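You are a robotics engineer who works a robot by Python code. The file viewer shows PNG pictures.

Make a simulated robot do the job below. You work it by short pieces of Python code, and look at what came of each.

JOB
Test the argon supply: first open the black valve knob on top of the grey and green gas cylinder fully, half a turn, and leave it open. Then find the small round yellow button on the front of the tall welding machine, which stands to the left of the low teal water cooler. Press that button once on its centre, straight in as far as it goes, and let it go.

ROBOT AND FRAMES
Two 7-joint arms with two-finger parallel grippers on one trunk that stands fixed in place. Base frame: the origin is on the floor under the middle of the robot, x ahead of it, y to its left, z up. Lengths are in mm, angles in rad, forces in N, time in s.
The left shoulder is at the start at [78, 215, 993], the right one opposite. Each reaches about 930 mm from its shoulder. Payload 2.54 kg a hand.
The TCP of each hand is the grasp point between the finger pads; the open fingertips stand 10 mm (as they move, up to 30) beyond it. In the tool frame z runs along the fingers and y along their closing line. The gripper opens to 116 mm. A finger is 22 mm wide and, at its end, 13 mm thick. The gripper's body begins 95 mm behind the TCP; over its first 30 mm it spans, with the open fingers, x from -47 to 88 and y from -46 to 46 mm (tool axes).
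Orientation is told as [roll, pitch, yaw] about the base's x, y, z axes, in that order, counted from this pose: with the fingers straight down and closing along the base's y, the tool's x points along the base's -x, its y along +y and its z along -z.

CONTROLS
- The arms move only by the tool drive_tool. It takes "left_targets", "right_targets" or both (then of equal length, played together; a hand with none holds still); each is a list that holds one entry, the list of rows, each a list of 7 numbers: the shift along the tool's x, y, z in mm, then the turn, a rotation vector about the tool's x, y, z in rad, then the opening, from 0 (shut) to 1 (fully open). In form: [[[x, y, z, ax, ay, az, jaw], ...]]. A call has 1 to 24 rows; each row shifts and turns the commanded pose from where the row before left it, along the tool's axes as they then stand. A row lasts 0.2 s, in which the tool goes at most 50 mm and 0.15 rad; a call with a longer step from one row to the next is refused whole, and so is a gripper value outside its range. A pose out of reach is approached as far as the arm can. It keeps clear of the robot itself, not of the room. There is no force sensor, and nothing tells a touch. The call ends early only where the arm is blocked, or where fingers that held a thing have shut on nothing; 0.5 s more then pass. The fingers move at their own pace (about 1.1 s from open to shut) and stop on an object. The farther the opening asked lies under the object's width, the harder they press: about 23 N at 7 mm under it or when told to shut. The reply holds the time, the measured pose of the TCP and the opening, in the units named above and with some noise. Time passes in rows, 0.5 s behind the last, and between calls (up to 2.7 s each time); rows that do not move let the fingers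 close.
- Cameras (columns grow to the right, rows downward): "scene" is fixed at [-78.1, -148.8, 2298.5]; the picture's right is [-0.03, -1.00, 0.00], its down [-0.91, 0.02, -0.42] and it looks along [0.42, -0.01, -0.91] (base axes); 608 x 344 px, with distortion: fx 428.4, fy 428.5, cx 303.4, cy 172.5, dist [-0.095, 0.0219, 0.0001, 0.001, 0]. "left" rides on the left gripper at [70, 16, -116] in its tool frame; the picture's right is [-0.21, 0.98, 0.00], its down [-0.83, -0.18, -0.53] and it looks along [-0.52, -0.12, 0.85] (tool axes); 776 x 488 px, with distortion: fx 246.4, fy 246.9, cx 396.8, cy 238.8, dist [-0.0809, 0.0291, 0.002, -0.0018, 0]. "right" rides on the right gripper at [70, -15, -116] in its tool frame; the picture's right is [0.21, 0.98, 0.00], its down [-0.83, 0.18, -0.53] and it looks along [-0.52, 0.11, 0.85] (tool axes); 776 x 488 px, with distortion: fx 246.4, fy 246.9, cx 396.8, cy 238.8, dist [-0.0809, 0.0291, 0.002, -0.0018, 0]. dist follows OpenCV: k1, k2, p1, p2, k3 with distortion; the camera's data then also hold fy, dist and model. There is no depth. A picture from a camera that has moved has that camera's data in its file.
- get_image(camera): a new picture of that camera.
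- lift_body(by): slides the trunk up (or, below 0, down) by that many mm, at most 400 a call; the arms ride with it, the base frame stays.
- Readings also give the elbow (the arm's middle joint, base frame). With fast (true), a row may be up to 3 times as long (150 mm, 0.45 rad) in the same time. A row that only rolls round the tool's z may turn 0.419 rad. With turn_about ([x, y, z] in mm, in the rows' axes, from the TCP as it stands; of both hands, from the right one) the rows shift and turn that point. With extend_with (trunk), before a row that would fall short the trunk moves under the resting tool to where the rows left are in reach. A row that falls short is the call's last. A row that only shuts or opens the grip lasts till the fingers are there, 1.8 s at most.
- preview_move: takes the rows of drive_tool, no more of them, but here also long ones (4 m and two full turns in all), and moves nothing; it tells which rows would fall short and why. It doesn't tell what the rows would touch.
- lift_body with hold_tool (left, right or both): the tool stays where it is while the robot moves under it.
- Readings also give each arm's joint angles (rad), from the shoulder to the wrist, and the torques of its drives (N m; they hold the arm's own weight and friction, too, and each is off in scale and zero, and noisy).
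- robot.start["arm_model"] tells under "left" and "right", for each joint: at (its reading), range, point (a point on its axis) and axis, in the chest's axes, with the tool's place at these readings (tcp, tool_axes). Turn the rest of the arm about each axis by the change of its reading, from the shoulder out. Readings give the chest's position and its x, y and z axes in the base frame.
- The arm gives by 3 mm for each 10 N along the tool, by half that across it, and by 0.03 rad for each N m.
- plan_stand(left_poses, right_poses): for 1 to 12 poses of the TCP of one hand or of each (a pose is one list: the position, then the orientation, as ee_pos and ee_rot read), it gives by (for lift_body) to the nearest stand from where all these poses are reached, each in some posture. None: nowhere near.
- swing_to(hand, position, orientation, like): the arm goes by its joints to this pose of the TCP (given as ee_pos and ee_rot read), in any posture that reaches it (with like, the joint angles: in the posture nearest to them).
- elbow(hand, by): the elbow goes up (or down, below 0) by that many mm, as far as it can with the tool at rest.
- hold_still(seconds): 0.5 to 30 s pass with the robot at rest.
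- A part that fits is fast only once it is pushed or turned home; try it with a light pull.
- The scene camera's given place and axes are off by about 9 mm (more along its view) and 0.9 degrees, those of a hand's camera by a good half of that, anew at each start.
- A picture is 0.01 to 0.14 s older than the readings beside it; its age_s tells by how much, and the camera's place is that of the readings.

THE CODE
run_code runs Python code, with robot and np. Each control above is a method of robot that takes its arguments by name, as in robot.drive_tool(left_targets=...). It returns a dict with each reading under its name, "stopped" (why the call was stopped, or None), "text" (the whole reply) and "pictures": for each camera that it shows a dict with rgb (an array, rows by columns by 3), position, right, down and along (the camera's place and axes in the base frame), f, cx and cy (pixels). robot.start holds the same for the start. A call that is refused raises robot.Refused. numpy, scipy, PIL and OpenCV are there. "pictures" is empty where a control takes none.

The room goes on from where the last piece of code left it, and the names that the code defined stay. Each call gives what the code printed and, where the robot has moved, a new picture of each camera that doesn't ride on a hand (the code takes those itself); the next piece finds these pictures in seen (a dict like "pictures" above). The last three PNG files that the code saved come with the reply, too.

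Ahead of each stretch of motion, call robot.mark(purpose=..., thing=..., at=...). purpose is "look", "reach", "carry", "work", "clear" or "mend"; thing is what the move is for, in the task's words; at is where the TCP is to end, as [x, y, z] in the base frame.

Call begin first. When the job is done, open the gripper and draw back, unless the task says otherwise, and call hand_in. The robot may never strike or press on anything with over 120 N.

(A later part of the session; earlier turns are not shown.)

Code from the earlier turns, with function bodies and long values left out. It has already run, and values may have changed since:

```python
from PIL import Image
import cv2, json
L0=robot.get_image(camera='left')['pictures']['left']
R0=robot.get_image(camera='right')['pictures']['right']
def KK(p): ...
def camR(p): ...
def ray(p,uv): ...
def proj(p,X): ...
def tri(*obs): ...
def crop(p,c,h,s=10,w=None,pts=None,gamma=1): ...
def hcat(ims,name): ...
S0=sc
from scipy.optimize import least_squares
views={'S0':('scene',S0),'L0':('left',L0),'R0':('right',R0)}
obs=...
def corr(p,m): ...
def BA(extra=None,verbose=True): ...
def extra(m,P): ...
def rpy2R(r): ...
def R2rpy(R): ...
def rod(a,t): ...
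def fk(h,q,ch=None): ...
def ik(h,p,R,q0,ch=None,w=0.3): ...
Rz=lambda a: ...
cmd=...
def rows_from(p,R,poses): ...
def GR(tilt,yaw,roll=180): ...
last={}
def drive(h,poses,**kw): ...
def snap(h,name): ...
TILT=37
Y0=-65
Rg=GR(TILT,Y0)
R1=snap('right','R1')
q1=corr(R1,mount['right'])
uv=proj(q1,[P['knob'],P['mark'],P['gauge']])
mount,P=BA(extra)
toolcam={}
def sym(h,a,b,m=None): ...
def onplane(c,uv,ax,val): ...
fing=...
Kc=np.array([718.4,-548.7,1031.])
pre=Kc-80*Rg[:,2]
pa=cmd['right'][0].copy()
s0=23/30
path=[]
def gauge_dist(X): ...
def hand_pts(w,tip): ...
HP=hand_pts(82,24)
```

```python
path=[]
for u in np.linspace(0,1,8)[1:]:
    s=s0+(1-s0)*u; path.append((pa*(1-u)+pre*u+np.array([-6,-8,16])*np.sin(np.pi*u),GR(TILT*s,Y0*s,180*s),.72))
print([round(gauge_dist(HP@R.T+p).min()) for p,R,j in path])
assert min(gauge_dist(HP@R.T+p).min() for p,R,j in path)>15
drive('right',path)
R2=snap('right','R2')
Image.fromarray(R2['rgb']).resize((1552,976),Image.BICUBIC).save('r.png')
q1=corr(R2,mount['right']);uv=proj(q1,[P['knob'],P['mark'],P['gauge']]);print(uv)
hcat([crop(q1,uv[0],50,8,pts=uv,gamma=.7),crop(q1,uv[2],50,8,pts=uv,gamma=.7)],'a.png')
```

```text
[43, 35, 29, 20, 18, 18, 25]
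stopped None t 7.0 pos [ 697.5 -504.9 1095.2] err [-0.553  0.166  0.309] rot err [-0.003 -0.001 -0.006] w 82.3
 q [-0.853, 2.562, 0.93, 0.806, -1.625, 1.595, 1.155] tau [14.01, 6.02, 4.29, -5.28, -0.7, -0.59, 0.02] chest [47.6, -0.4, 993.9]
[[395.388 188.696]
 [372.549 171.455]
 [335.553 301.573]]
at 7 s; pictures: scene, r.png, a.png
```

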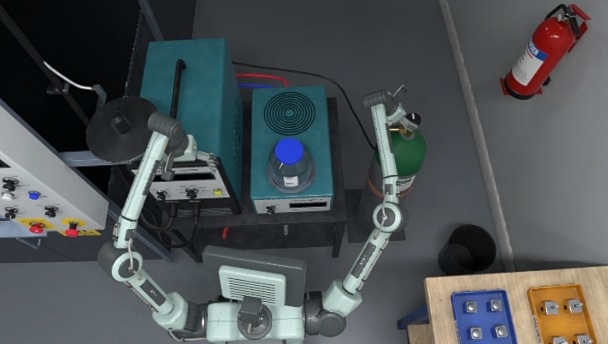

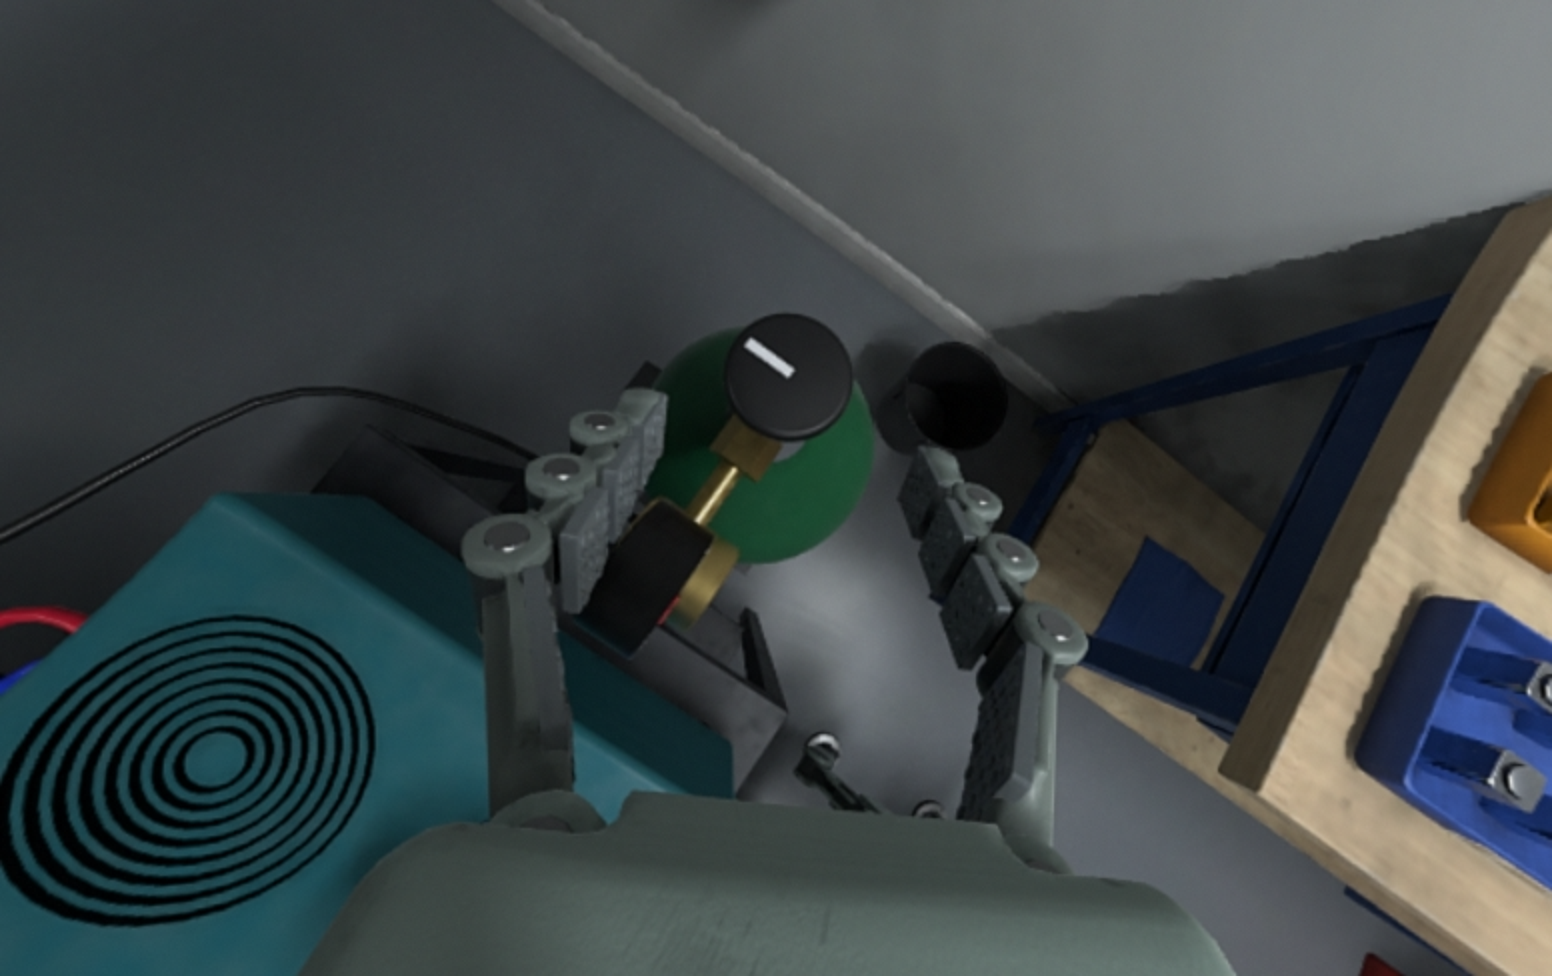

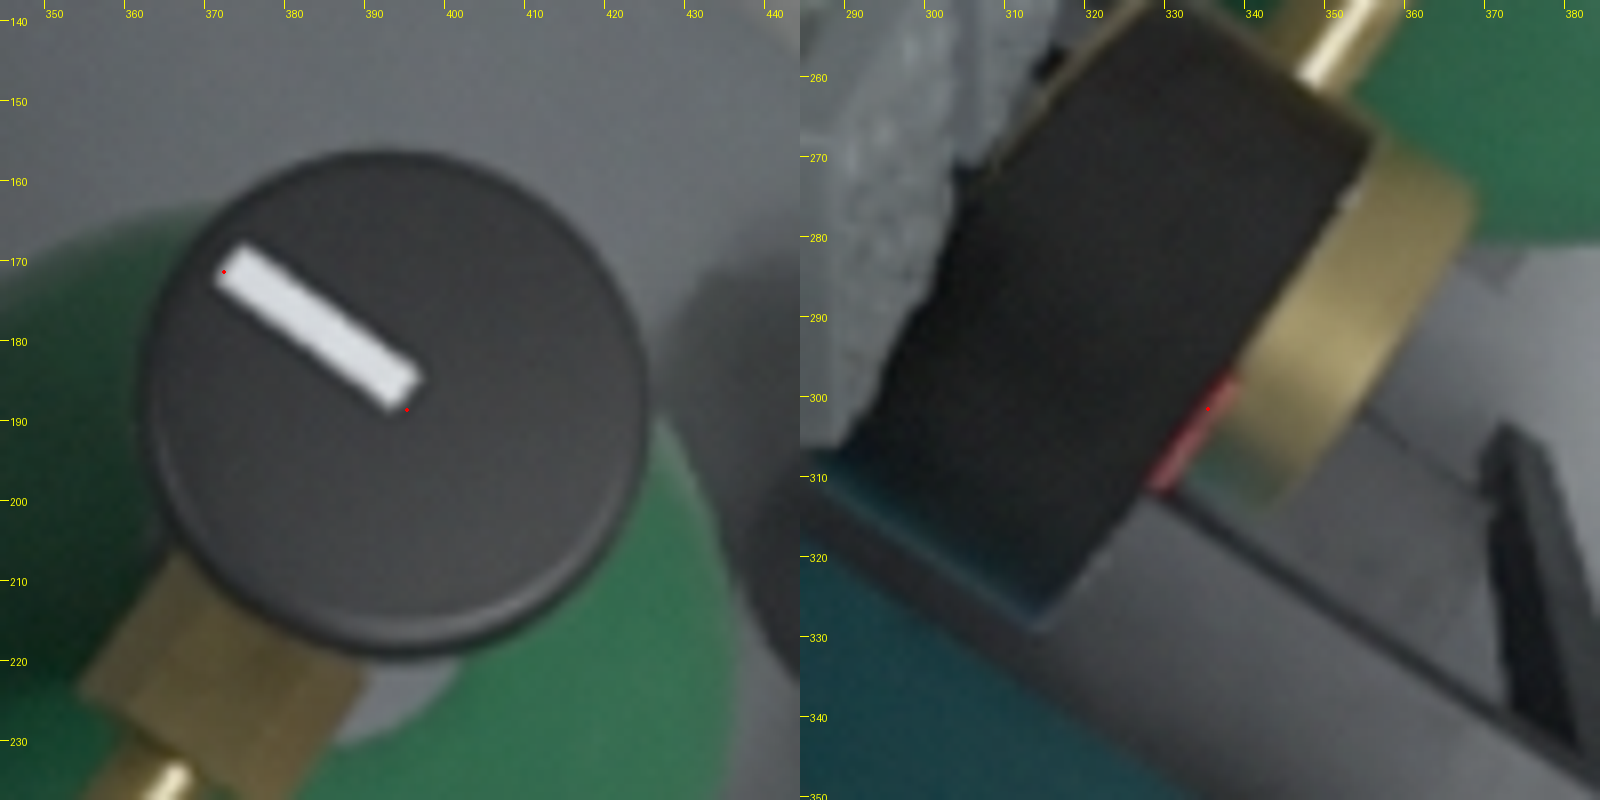

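```python
print(R2['R'].T@(R2['position']-R2['tcp']), cmd['right'][1].T@(R2['position']-cmd['right'][0]))
toolcam['right']['position']=np.array([69.8,-15.4,-115.9]);toolcam['left']['position']=np.array([69.8,15.6,-116.])
for h,s in(('right',1),('left',-1)):
    toolcam[h]['right']=np.array([s*.2148,.9767,0]);toolcam[h]['down']=np.array([-.8256,s*.1815,-.5342]);toolcam[h]['along']=np.array([-.5218,s*.1147,.8453])
obs['knob']['R2']=(395.4,186.8);obs['mark']['R2']=(373.0,170.0);obs['fan']['R2']=(107.7,378.5)
obs['tabFR']['R2']=(393.5,356);obs['tabBR']['R2']=(183,212)
def extra2(m,P):
    r=extra(m,P)
    for v,(h,prs) in fing.items():
        c=corr(toolcam[h],m[h])
        for a,b in prs:
            A=onplane(c,a,0,11);B=onplane(c,b,0,11); r+=[(A[1]+B[1])/1.,(A[2]-B[2])/1.]
        if v in('R0','L0'): r+=[(B[1]-A[1]-116.5)/1.5,((A[2]+B[2])/2-10)/1.5]
    cl=corr(toolcam['left'],m['left']);cr=corr(toolcam['right'],m['right'])
    for (a,b),(a2,b2) in zip(fing['L0'][1][:3],fing['R0'][1][:3]):
        r+=list((onplane(cl,a,0,11)-onplane(cr,a2,0,11))[1:]/.7)+list((onplane(cl,b,0,11)-onplane(cr,b2,0,11))[1:]/.7)
    return r
mount,P=BA(extra2)
def knob_outline(c,K,Rr,hh,rr):
    a=np.linspace(0,2*np.pi,90);pts=[]
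    for b in np.linspace(-np.pi/2,np.pi/2,12):
        r=Rr-rr+rr*np.cos(b);z=np.sign(b)*(hh-rr)+rr*np.sin(b);pts.append(np.c_[r*np.cos(a),r*np.sin(a),0*a+z])
    uv=proj(c,np.vstack(pts)+K);return cv2.convexHull(uv.astype(np.float32))[:,0]
sil={'R2':[(393,156),(425.7,188),(394,220.3),(361.5,188.5),(416.3,165.3),(416.7,211)],'R1':[(458.5,100.7),(482.3,130.5),(457,159.3),(433.3,130)],'L0':[(109.8,334.5),(121,327.6),(132,345.3),(113,340.2)]}
def fs(x):
    r=[]
    for v,pp in sil.items():
        c=corr(views[v][1],mount[views[v][0]]);hl=knob_outline(c,x[:3],x[3],x[4],3)
        r+=[cv2.pointPolygonTest(hl,p,True) for p in pp]
    return r
s=least_squares(fs,[718.4,-548.7,1031,27,6],diff_step=[1e-4,1e-4,1e-4,3e-3,1e-2]);print(s.x,s.fun)
x=s.x
hcat([crop(views[v][1],proj(corr(views[v][1],mount[views[v][0]]),x[:3])[0],40,7,pts=knob_outline(corr(views[v][1],mount[views[v][0]]),x[:3],x[3],x[4],3),gamma=.6) for v in sil],'a.png')
c=corr(R2,mount['right']);print('gauge edge',[onplane(c,uv,2,P['gauge'][2]+2) for uv in[(356.5,268),(314.5,329.5),(330,250)]])
```

```text
[  69.085  -15.46  -114.28 ] [  68.671  -15.115 -114.923]
cost 21.23015795855941
scene [ 0.094 -3.763 -2.818  0.008 -0.005  0.017] [4.408 4.165 3.562 0.003 0.003 0.002]
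left [-4.961  0.833  3.417 -0.008 -0.009 -0.003] [0.468 0.667 1.322 0.003 0.003 0.002]
right [ 0.269 -5.375 -6.573 -0.004  0.008 -0.003] [0.351 0.624 1.366 0.002 0.002 0.001]
knob [ 720.1 -551.3 1035.4] [0.8 1.4 2.5] {'S0': 0.4, 'L0': 0.1, 'R1': 0.1, 'R2': 0.1}
mark [ 743.6 -552.1 1034.3] [1.  1.4 2.5] {'S0': 0.5, 'L0': 0.4, 'R1': 0.1, 'R2': 0.2}
gauge [ 706.4 -449.6 1038.5] [0.8 1.  2.3] {'S0': 0.3, 'L0': 0.0, 'R1': 0.1}
button [525.2 152.7 898.4] [1.4 1.4 2.6] {'S0': 0.6, 'L0': 0.4, 'R0': 0.4}
pBR [540.4 121.5 828.5] [1.3 1.1 2.7] {'S0': 0.4, 'L0': 0.1, 'R0': 0.1}
pTR [ 540.6  121.8 1087.8] [1.1 0.9 1.8] {'L0': 0.3, 'R0': 0.2}
pBL [538.7 397.6 828.7] [2.  2.9 2.8] {'S0': 0.3, 'R0': 0.2}
pTL [ 540.7  397.7 1087.6] [1.6 1.9 2. ] {'S0': 0.8, 'L0': 0.2}
dBR [539.3 140.4 991.9] [1.3 1.1 2.1] {'S0': 0.1, 'L0': 0.2, 'R0': 0.2}
dTR [ 539.5  140.1 1048.9] [1.2 1.  2. ] {'L0': 0.2, 'R0': 0.4}
dTL [ 538.9  380.  1049.6] [1.5 1.9 2.2] {'L0': 0.2, 'R0': 0.2}
dBL [538.2 379.7 994.2] [1.6 2.1 2.5] {'L0': 0.1, 'R0': 0.1}
fan [ 921.5 -110.9  797.6] [1.9 1.4 2.7] {'S0': 0.2, 'L0': 0.3, 'R0': 0.2, 'R2': 0.1}
cTL [541.8  37.9 783.5] [1.6 1.4 2.8] {'S0': 0.2, 'L0': 0.3, 'R0': 0.4}
cTR [ 541.7 -259.3  783.6] [1.5 1.3 2.8] {'S0': 0.2, 'L0': 0.2, 'R0': 0.2}
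cBR [ 537.6 -260.5  649.5] [10.9  1.6 31.7] {'S0': 0.1, 'R0': 0.0}
cBL [540.   37.2 640. ] [ 3.2  2.  10.1] {'S0': 0.3, 'L0': 0.2}
tabFR [ 501.7 -328.9  612.6] [1.4 1.4 3.7] {'S0': 0.4, 'L0': 0.5, 'R0': 0.5, 'R2': 0.1}
tabBR [1118.4 -330.2  615.9] [5.4 1.8 6.9] {'S0': 0.5, 'R0': 0.4, 'R2': 0.2}
plate [ 582.5 -393.2    3.8] [2.5 2.4 4.8] {'S0': 0.2, 'R0': 0.1, 'R1': 0.3}
cap [ 649.  -110.2  970.8] [4.  2.1 4.6] {'S0': 0.3, 'R0': 0.1}
[ 721.101 -552.109 1027.695   27.92     5.296] [ 0.312  0.036  0.121  0.393 -0.396 -0.266 -0.339 -0.063  0.044 -0.254
  0.833  0.28  -0.195 -0.406]
gauge edge [array([ 707.395, -478.998, 1040.514]), array([ 706.569, -423.292, 1040.514]), array([ 732.044, -478.703, 1040.514])]
at 7 s; pictures: a.png
```

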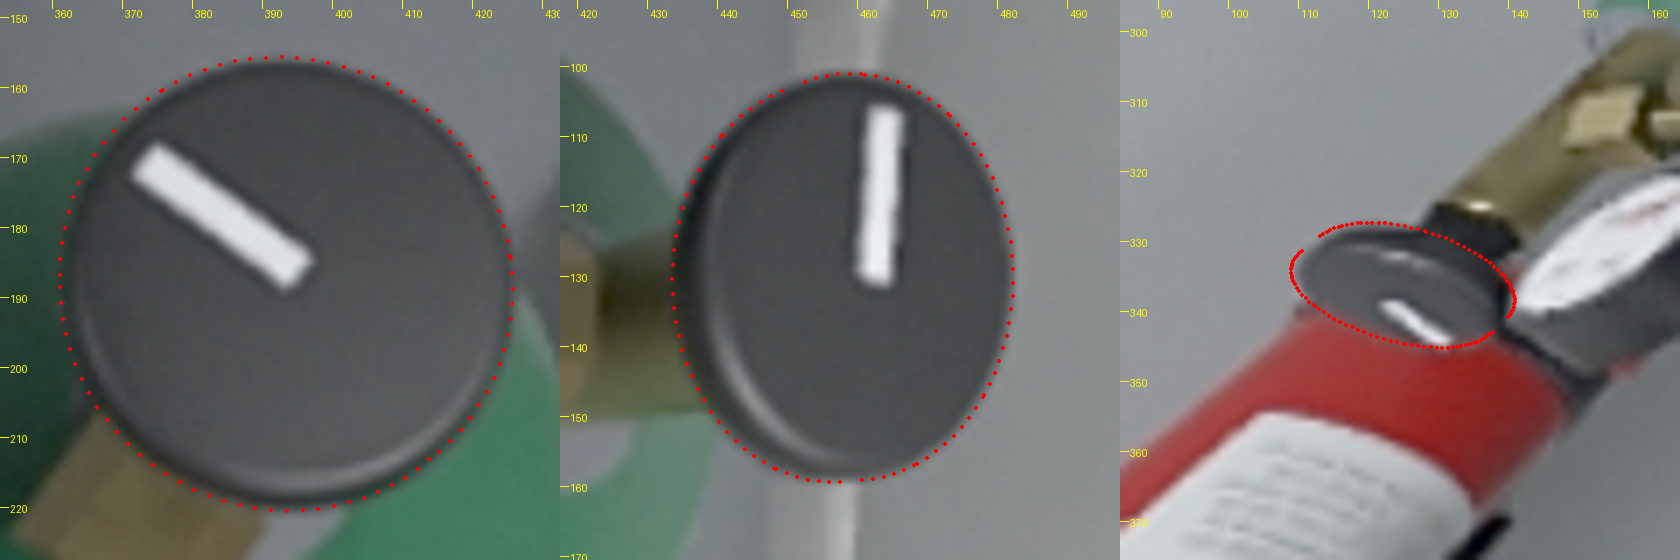

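```python
Kc=np.array([720.9,-551.9,1028.3]);DZ=16
def gauge_dist(X):
    dx=np.maximum(0,np.abs(X[:,0]-719)-14); dr=np.maximum(0,np.hypot(X[:,1]+451,X[:,2]-1039)-27.5); return np.hypot(dx,dr)
def hand_pts(w,tip):
    f=[(x,s*(w/2+t),z) for x in(-12,0,12) for s in(-1,1) for z in np.linspace(-95,tip,25) for t in (0,13 if z>tip-14 else 24)]
    b=[(x,y,z) for x in(-47,0,88) for y in np.linspace(-46,46,9) for z in(-95,-110,-125,-160)]
    return np.array(f+b)
def gp(y,j,back=0,tilt=None):
    R=GR(tilt or TILT,y);return (Kc-(DZ+back)*R[:,2],R,j)
for w in(55,66,72):
    H=hand_pts(w,28);print(w,[round(gauge_dist(H@gp(y,0)[1].T+gp(y,0)[0]).min()) for y in range(-70,31,10)])
pa=cmd['right'][0].copy();pg=gp(Y0,0)[0]
path=[(pa*(1-u)+pg*u,Rg,.64) for u in(.2,.48,.73,.9,1)]
print([round(gauge_dist(hand_pts(80,25)@R.T+p).min()) for p,R,j in path])
robot.mark(purpose='reach',thing='black valve knob on the gas cylinder',at=[float(v) for v in pg])
drive('right',path)
R3=snap('right','R3')
Image.fromarray(R3['rgb']).resize((1552,976),Image.BICUBIC).save('r.png')
c=corr(R3,mount['right']);uv=proj(c,[P['knob'],P['mark']]);print(uv)
hcat([crop(c,uv[0],70,6,w=110,pts=np.r_[uv,knob_outline(c,Kc,27.8,5.3,3)],gamma=.7)],'a.png')
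```

```text
55 [22, 21, 16, 14, 14, 16, 18, 22, 21, 22, 25]
66 [22, 22, 14, 11, 10, 11, 13, 16, 16, 17, 21]
72 [22, 23, 14, 9, 8, 8, 10, 13, 13, 14, 19]
[24, 24, 25, 25, 23]
stopped None t 8.3 pos [ 716.7 -542.9 1042.2] err [-0.131  0.273  1.122] rot err [-0.003 -0.001 -0.006] w 74.4
 q [-0.946, 2.532, 0.895, 0.747, -1.618, 1.48, 1.127] tau [14.92, 6.09, 4.16, -5.67, -0.75, -0.53, 0.02] chest [47.8, -0.4, 993.9]
[[398.196 230.898]
 [367.231 207.581]]
at 8 s; pictures: scene, r.png, a.png
```

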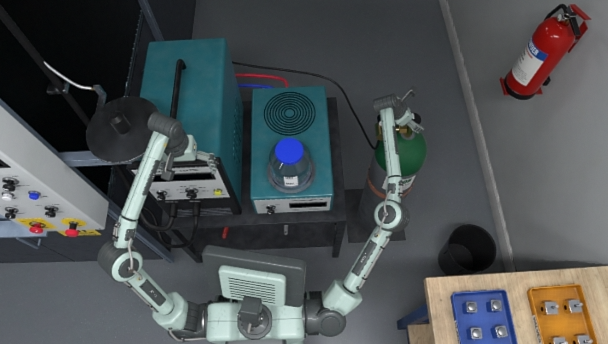

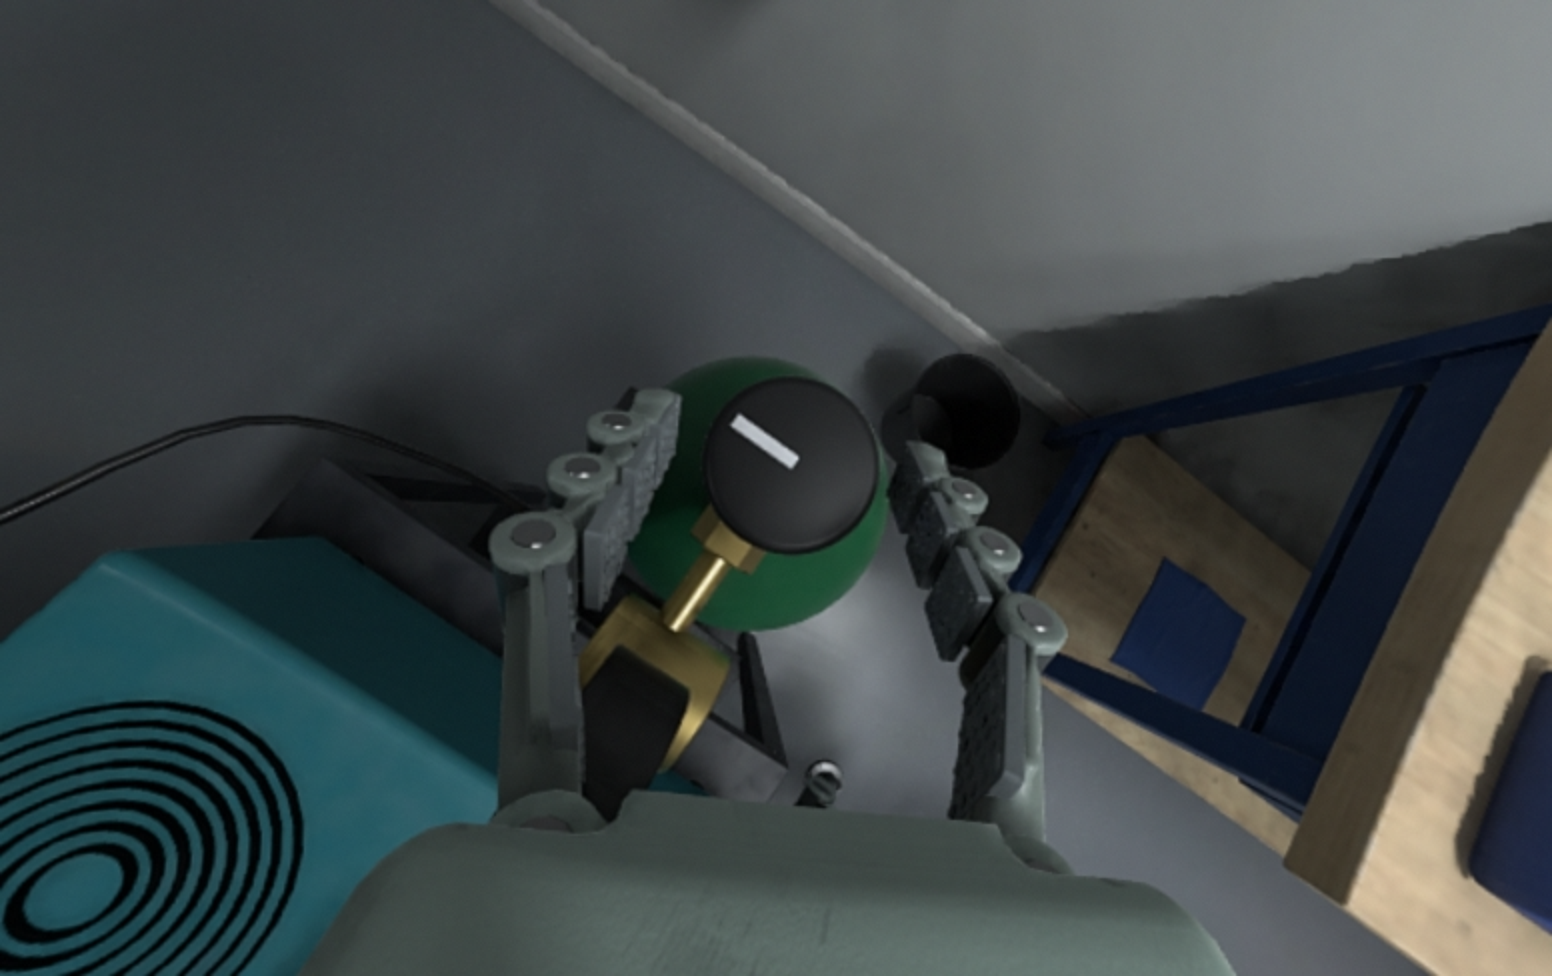

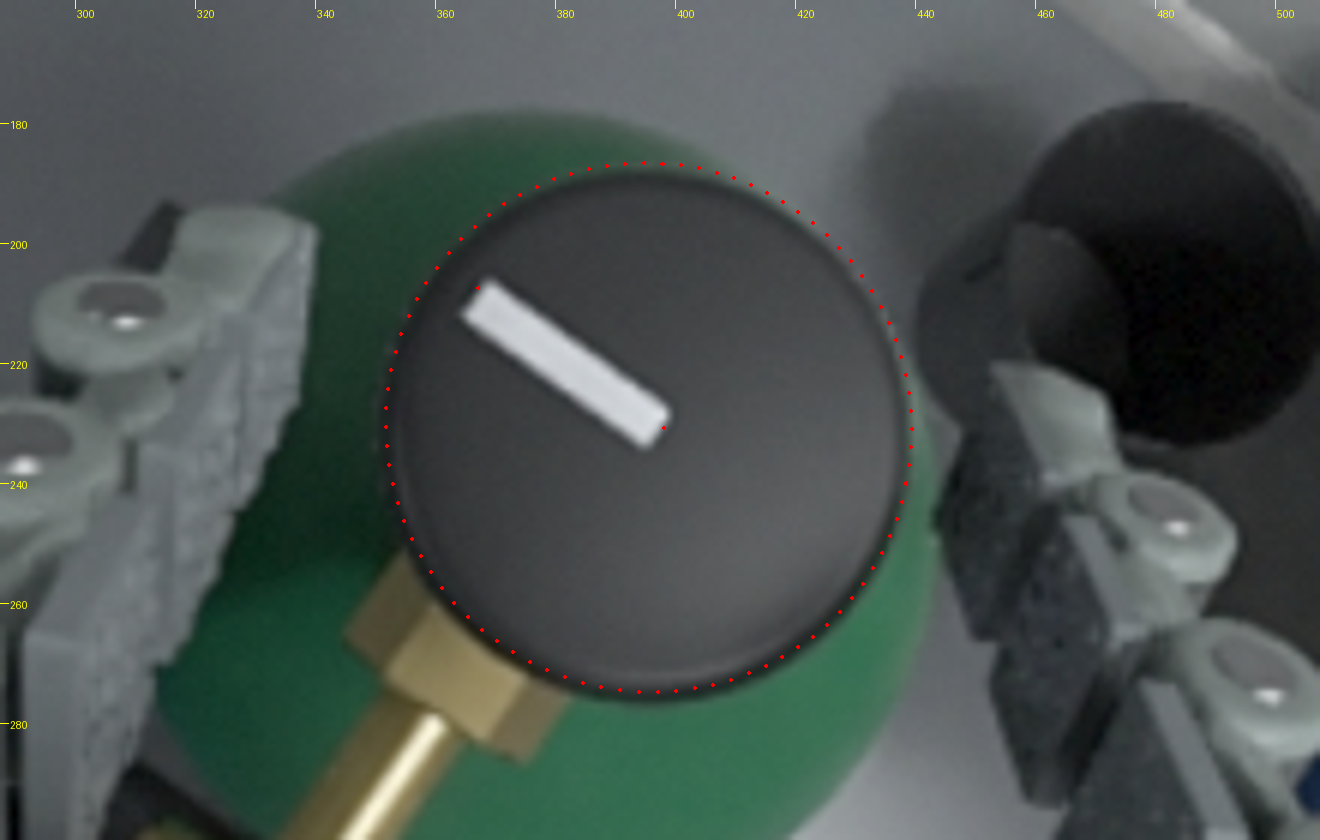

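```python
def mark_angle(p):
    c=corr(p,mount['right']);uv=proj(c,Kc+[0,0,6])[0]
    g=p['rgb'].astype(float).min(2);yy,xx=np.mgrid[:g.shape[0],:g.shape[1]]
    rad=246*26/np.linalg.norm(c['position']-Kc)
    m=(np.hypot(xx-uv[0],yy-uv[1])<rad);th=(g[m].max()+np.median(g[m]))/2
    n,lab,st,_=cv2.connectedComponentsWithStats((m&(g>th)).astype(np.uint8));k=1+np.argmax(st[1:,4])
    X=np.array([onplane(c,(u,v),2,1035) for u,v in zip(xx[lab==k],yy[lab==k])])[:,:2]
    mu=X.mean(0);d=np.linalg.svd(X-mu,full_matrices=False)[2][0];d*=np.sign(d@(mu-Kc[:2]))
    return round(float(np.degrees(np.arctan2(d[1],d[0]))),1),mu.round(1),(mu-11.5*d).round(1)
print('mark',mark_angle(R2),mark_angle(R3))
k3=onplane(c,(395.3,232.4),2,1028.3);print(k3)
o,d=ray(corr(toolcam['right'],mount['right']),(395.3,232.4));kt=o+d*np.linalg.norm(k3-c['position']);print('in tool',kt,'-> by cmd',cmd['right'][0]+cmd['right'][1]@kt)
Kc[:2]=(k3[:2]+(cmd['right'][0]+cmd['right'][1]@kt)[:2])/2;print(Kc)
Y1=27
pv=robot.preview_move(right_targets=[rows_from(*cmd['right'],[gp(y,0) for y in np.linspace(Y0,31,17)])]);print(pv['text'])
robot.mark(purpose='work',thing='black valve knob on the gas cylinder',at=[float(v) for v in gp(Y1,0)[0]])
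JG=0.3
drive('right',[gp(Y0,.64),gp(Y0,JG),gp(Y0,JG)]+[gp(y,JG) for y in (-61,-54,-47,-41)])
R4=snap('right','R4');print('mark',mark_angle(R4))
Image.fromarray(R4['rgb']).resize((1552,976),Image.BICUBIC).save('r.png')
```

```text
mark (0.3, array([ 731.7, -552. ]), array([ 720.2, -552.1])) (0.1, array([ 731.8, -550.9]), array([ 720.3, -550.9]))
[ 720.656 -550.613 1028.3  ]
in tool [-1.276  0.753 15.906] -> by cmd [ 719.763 -551.244 1027.608]
[ 720.21  -550.928 1028.3  ]
right hand would fall short: row 17 (row 17: the arm is stretched; short by 3.0 mm and 0.052 rad; the last pose is in reach with the trunk moved by 50.0 mm; with extend_with the robot looks for a place from which the rows are in reach)
stopped None t 10.7 pos [ 712.5 -543.3 1042.1] err [-0.442  1.311  1.022] rot err [-0.    -0.001 -0.007] w 54.8
 q [-0.852, 2.328, 0.953, 0.998, -1.609, 1.323, 0.812] tau [11.99, 9.38, 6.8, -2.28, -0.06, -0.66, -0.18] chest [47.5, -0.4, 993.9]
mark (23.7, array([ 730.7, -545.6]), array([ 720.1, -550.3]))
at 11 s; pictures: scene, r.png
```

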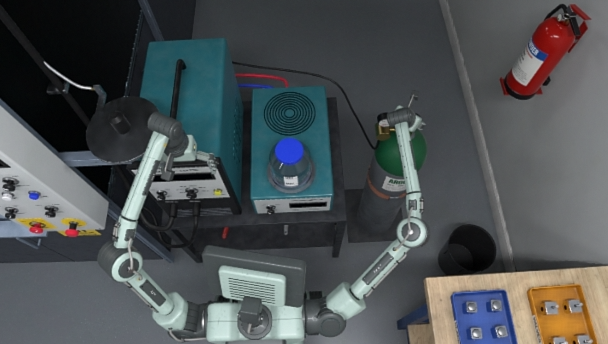

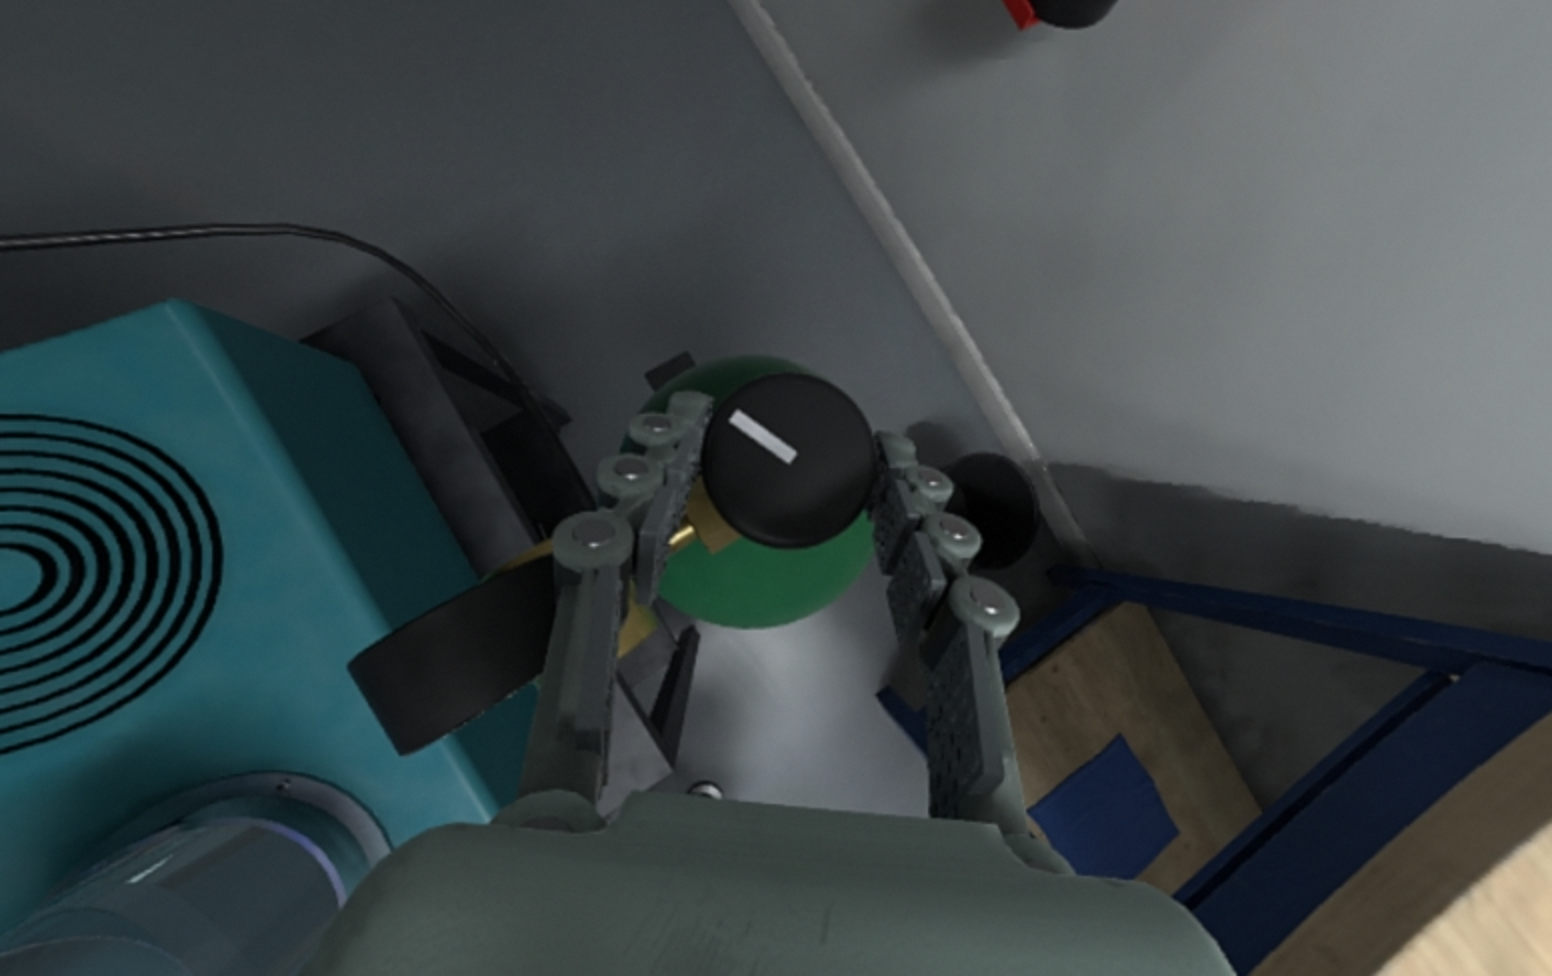

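```python
Y1=26
drive('right',[gp(y,JG) for y in list(np.linspace(-35,21,8))+[Y1]])
R5=snap('right','R5');print('mark',mark_angle(R5))
Image.fromarray(R5['rgb']).resize((1552,976),Image.BICUBIC).save('r.png')
pv=robot.preview_move(right_targets=[rows_from(*cmd['right'],[gp(y,0.6) for y in np.linspace(Y1,-68,13)[1:]]+[gp(y,0.6) for y in np.linspace(-68,27,13)[1:]])]);print(pv['text'])
```

```text
stopped None t 12.9 pos [ 712.  -554.5 1041.9] err [0.445 0.65  0.822] rot err [ 0.003 -0.009 -0.005] w 54.8
 q [-1.072, 2.353, 1.265, 0.347, -0.997, 1.497, -0.86] tau [11.36, 8.11, 2.64, -0.2, 0.35, 0.0, -0.11] chest [47.4, -0.3, 994.0]
mark (90.8, array([ 721.2, -538.5]), array([ 721.3, -550. ]))
every row is in reach
at 13 s; pictures: scene, r.png
```

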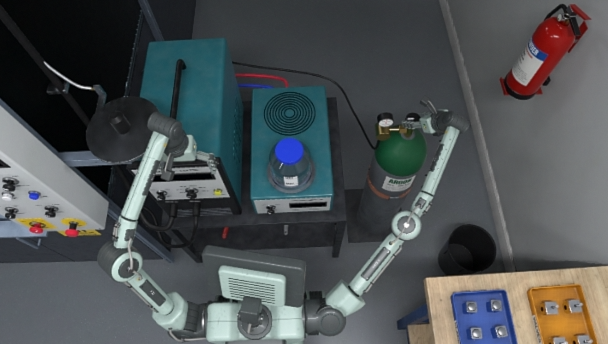

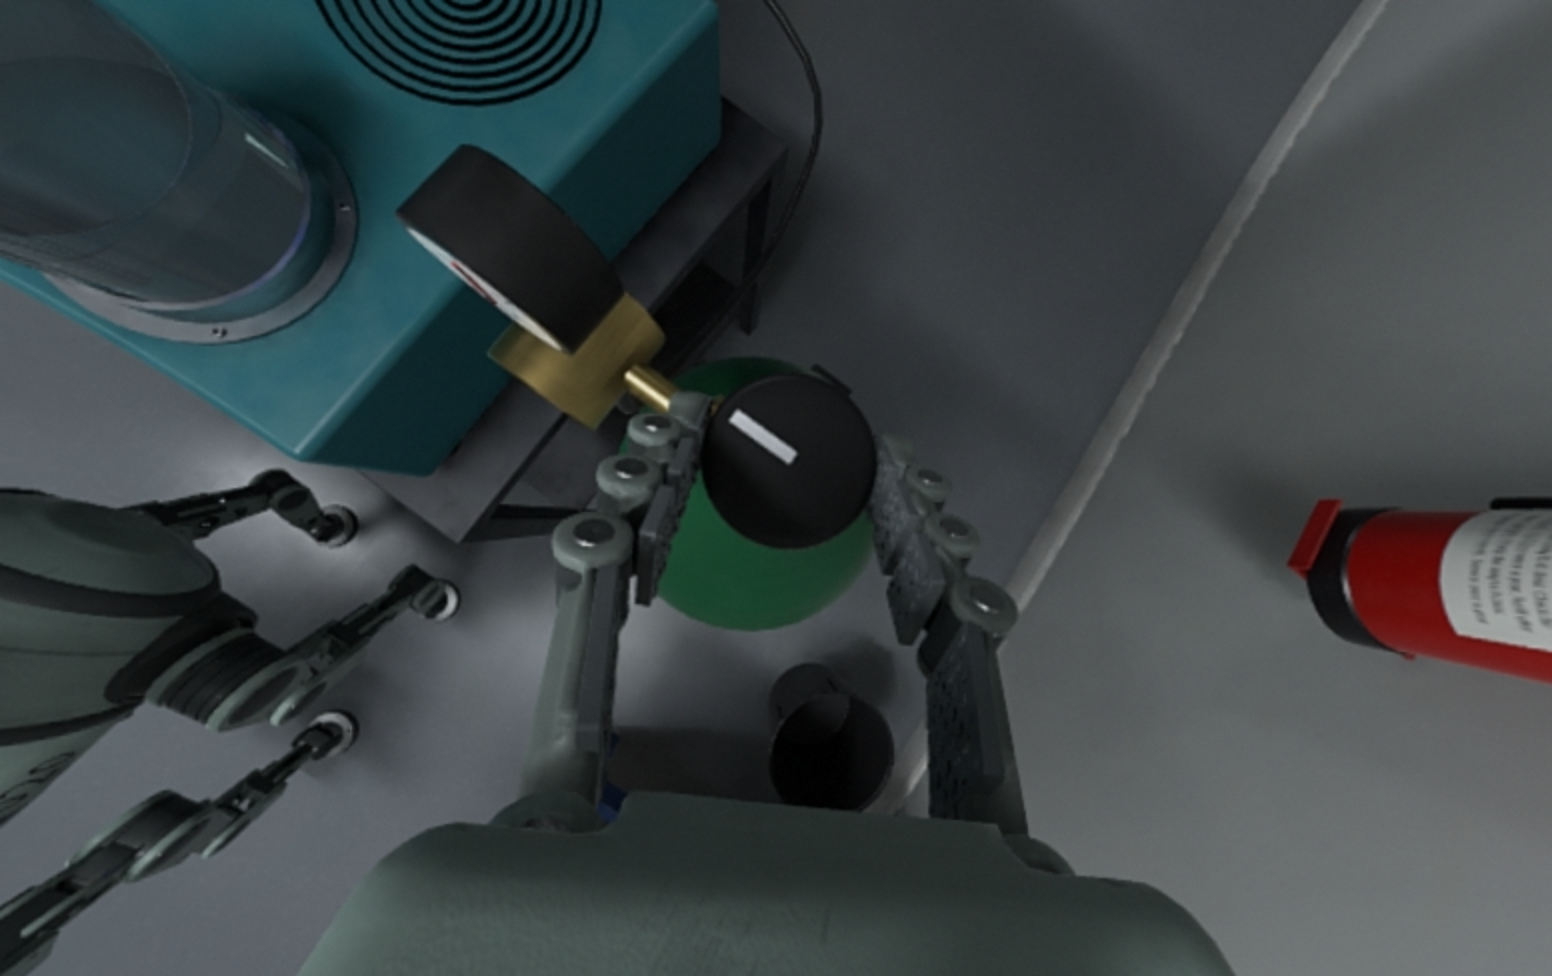

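```python
Y2=-67
robot.mark(purpose='reach',thing='black valve knob on the gas cylinder (second grip)',at=[float(v) for v in gp(Y2,0)[0]])
drive('right',[gp(Y1,.6),gp(Y1,.6)]+[gp(y,.6) for y in list(np.linspace(21,-62,12))+[Y2]])
R6=snap('right','R6');print('mark',mark_angle(R6))
Image.fromarray(R6['rgb']).resize((1552,976),Image.BICUBIC).save('r.png')
pv=robot.preview_move(right_targets=[rows_from(*cmd['right'],[gp(y,0.6) for y in np.linspace(Y2,27,13)[1:]])]);print(pv['text'])
```

```text
stopped None t 16.8 pos [ 717.5 -541.2 1041.1] err [1.053 0.865 0.022] rot err [ 0.003 -0.002 -0.003] w 69.1
 q [-0.951, 2.557, 0.873, 0.717, -1.593, 1.489, 1.145] tau [14.04, 7.17, 4.21, -5.6, -0.6, -0.47, 0.03] chest [47.4, -0.7, 993.5]
mark (90.7, array([ 720.4, -540.2]), array([ 720.5, -551.7]))
every row is in reach
at 17 s; pictures: scene, r.png
```

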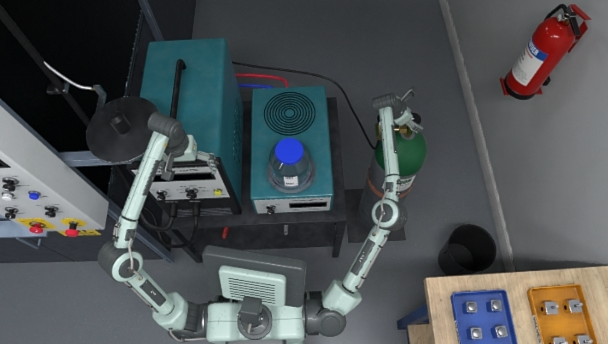

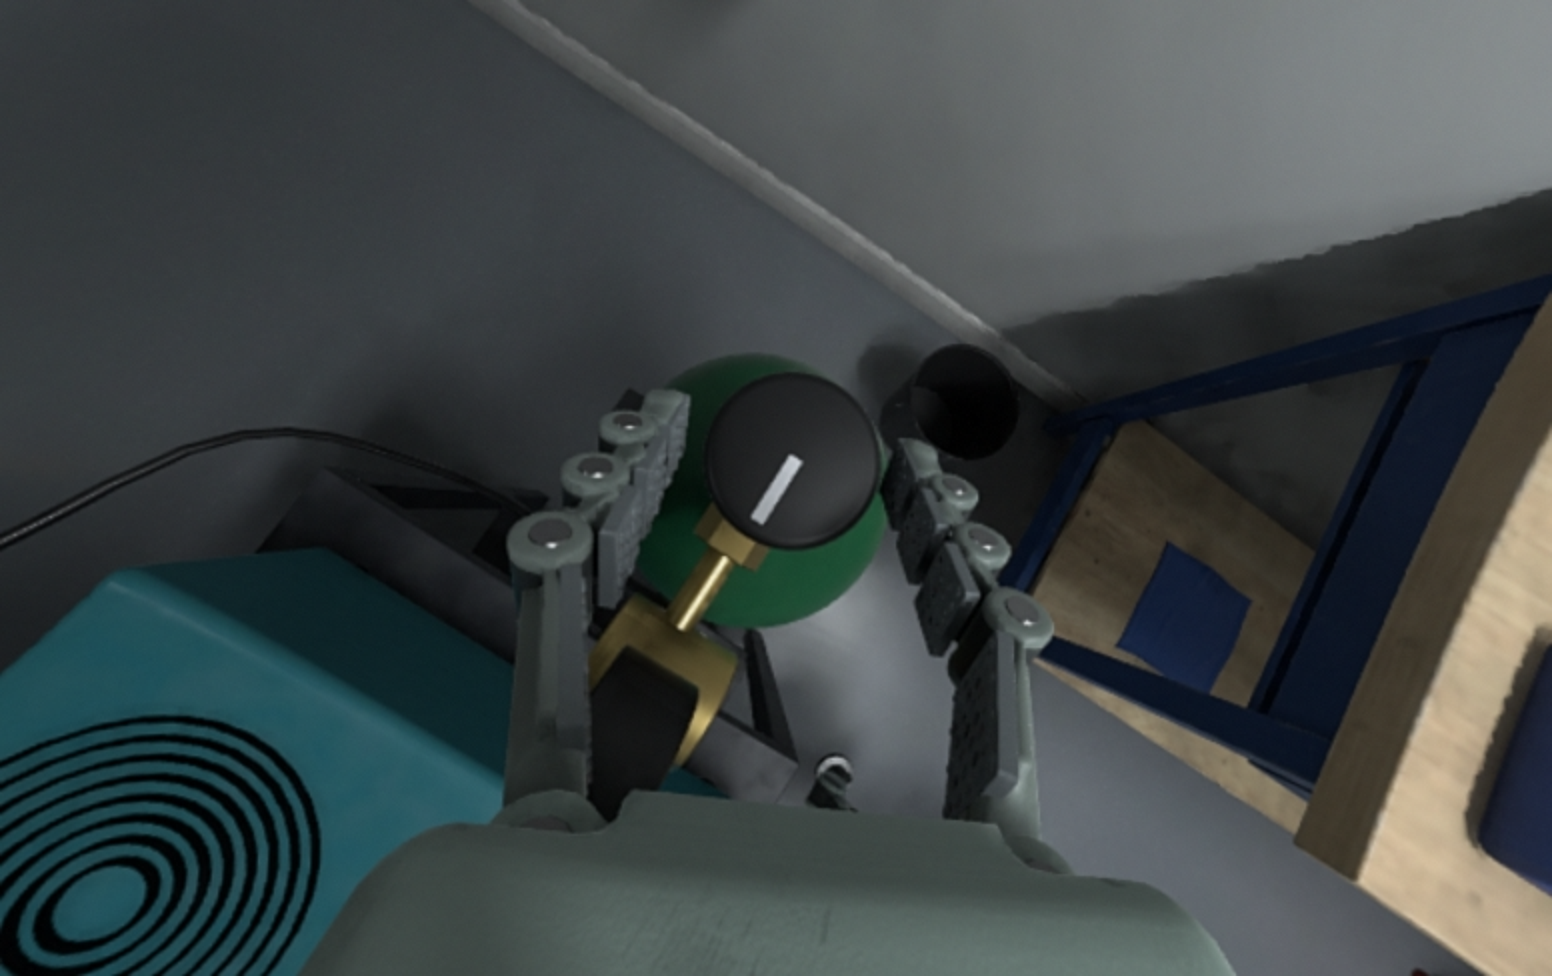

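```python
Y3=24.5
robot.mark(purpose='work',thing='black valve knob on the gas cylinder',at=[float(v) for v in gp(Y3,0)[0]])
drive('right',[gp(Y2,JG),gp(Y2,JG)]+[gp(y,JG) for y in list(np.linspace(-62,17,11))+[22,Y3]])
R7=snap('right','R7');print('mark',mark_angle(R7))
Image.fromarray(R7['rgb']).resize((1552,976),Image.BICUBIC).save('r.png')
S1=robot.get_image(camera='scene')['pictures']['scene']
hcat([crop(S0,(402,128),35,10),crop(S1,(402,128),35,10)],'a.png')
```

```text
stopped None t 20.8 pos [ 711.3 -552.8 1041.6] err [-0.148  2.122  0.522] rot err [-0.003  0.002 -0.01 ] w 54.9
 q [-1.051, 2.332, 1.225, 0.414, -0.995, 1.463, -0.801] tau [13.88, 8.72, 5.16, -2.47, 0.61, -2.4, -0.42] chest [47.8, 0.1, 994.6]
mark (179.9, array([ 716. , -549.7]), array([ 727.5, -549.7]))
at 21 s; pictures: scene, r.png, a.png
```

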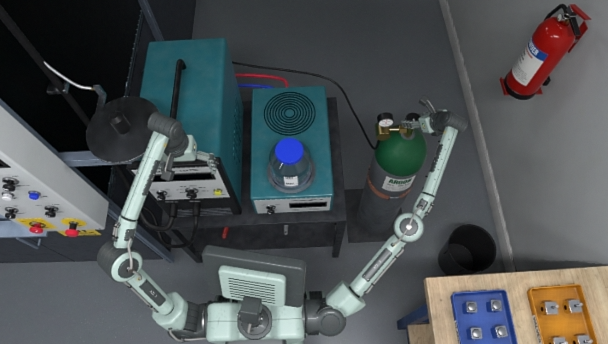

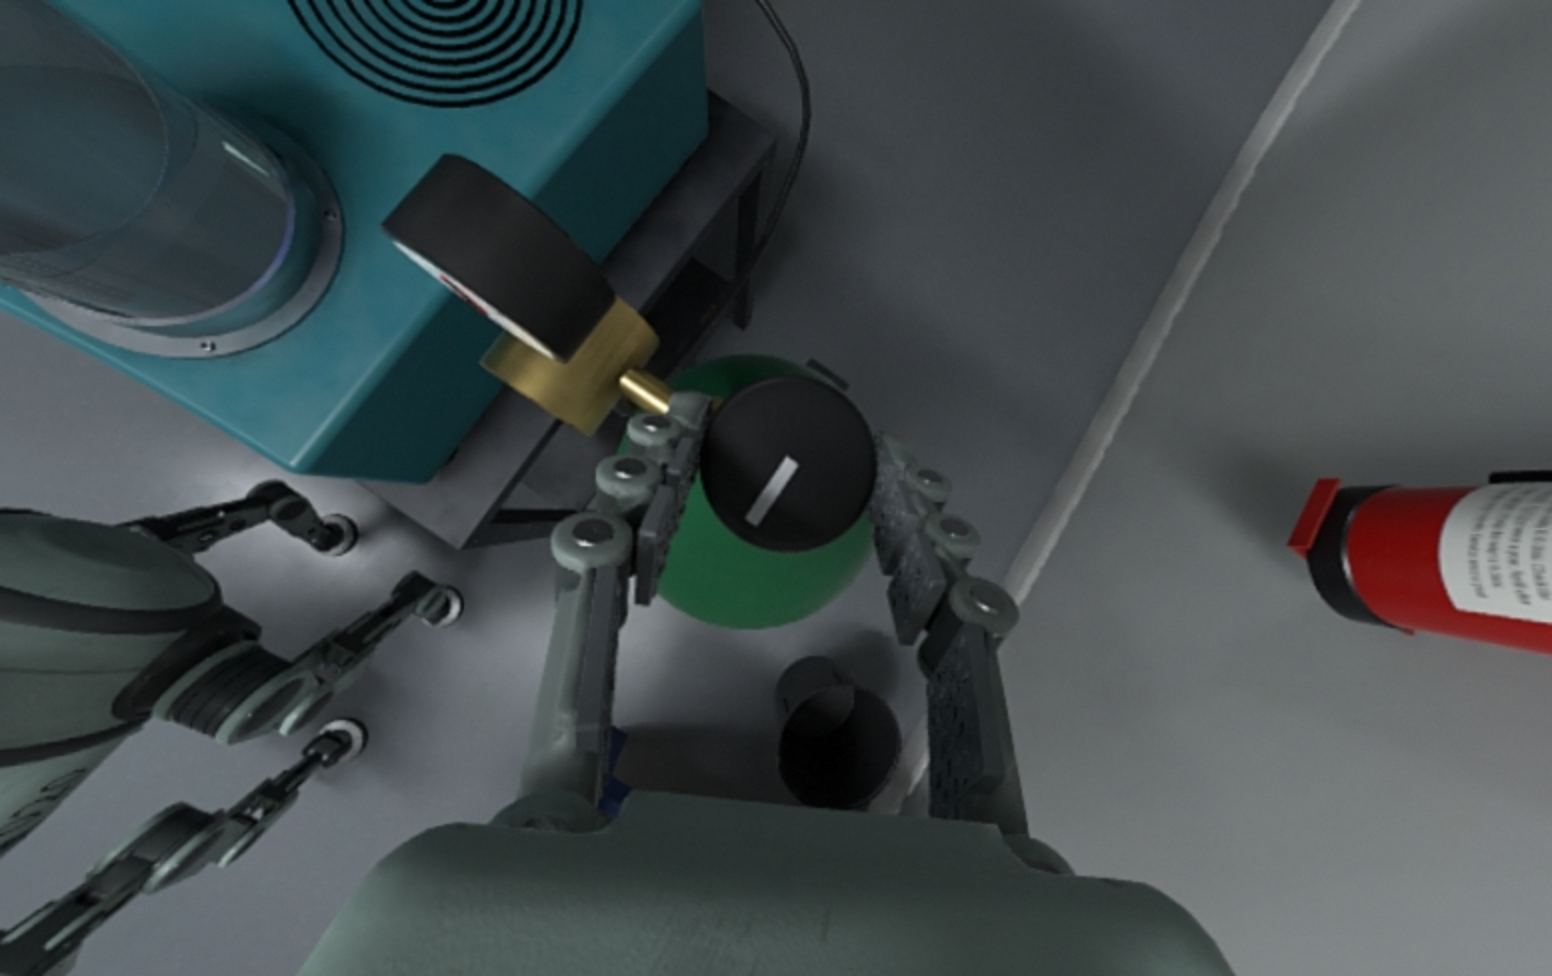

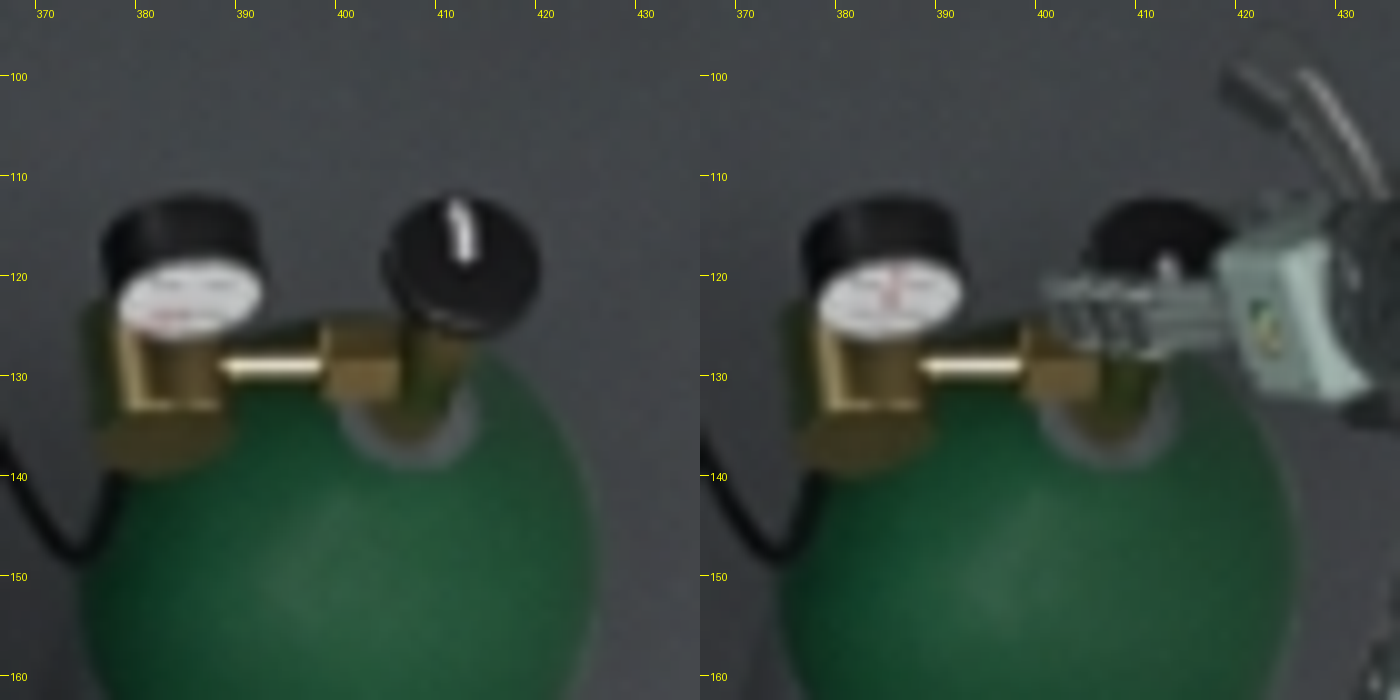

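```python
pend,Rend,_=gp(Y3,.7,back=70)
away=[gp(Y3,.62),gp(Y3,.62)]
offs=[(0,0,0,8),(-4,2,0,24),(-16,8,2,44),(-42,22,8,60),(-76,40,16,70),(-110,58,22,74),(-130,69,25,75)]
for i,(dx,dy,dz,b) in enumerate(offs):
    p,R,_=gp(Y3,0,back=b);away.append((p+np.array([dx,dy,dz]),R,[.62,.62,.66,.75,.85,.95,1][i]))
print([round(gauge_dist(hand_pts(116*j,27)@R.T+p).min()) for p,R,j in away])
def knob_dist(X): return np.hypot(np.maximum(0,np.hypot(X[:,0]-Kc[0],X[:,1]-Kc[1])-28),np.maximum(0,np.abs(X[:,2]-1029)-7))
print([round(knob_dist(hand_pts(116*j,27)@R.T+p).min()) for p,R,j in away])
pv=robot.preview_move(right_targets=[rows_from(*cmd['right'],away)]);print(pv['text'])
assert 'every row' in pv['text']
robot.mark(purpose='clear',thing='black valve knob on the gas cylinder',at=[float(v) for v in away[-1][0]])
drive('right',away)
R8=snap('right','R8');print('mark',mark_angle(R8))
Image.fromarray(R8['rgb']).resize((1552,976),Image.BICUBIC).save('r.png')
hcat([crop(S0,(90,180),90,5,gamma=.8),crop(L0,(676,120),120,3,w=100,gamma=.8)],'a.png')
S=corr(S0,mount['scene']);L=corr(L0,mount['left']);Rr0=corr(R0,mount['right'])
print(tri((S,(108.5,202)),(L,(639,111))),tri((S,(108.5,202)),(L,(639,111)),(Rr0,(764,287))),tri((S,(104,229)),(L,(668,27))))
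```

```text
[15, 15, 19, 27, 42, 73, 111, 138, 149]
[8, 8, 8, 7, 24, 50, 81, 108, 125]
every row is in reach
stopped None t 23.5 pos [ 542.8 -504.6 1125.3] err [ 2.425  0.039 -0.676] rot err [-0.007 -0.001 -0.004] w 116.1
 q [-0.565, 1.888, 1.237, 1.272, -1.222, 1.653, -0.328] tau [7.18, 14.67, 7.43, -1.08, 0.21, -0.91, -0.05] chest [47.7, 0.1, 992.6]
mark (179.9, array([ 711. , -550.3]), array([ 722.5, -550.3]))
(array([493.466, 530.105, 938.23 ]), [2.1, 2.1]) (array([495.097, 533.272, 933.103]), [2.0, 2.5, 0.5]) (array([396.072, 534.327, 933.357]), [2.4, 2.4])
at 23 s; pictures: scene, r.png, a.png
```

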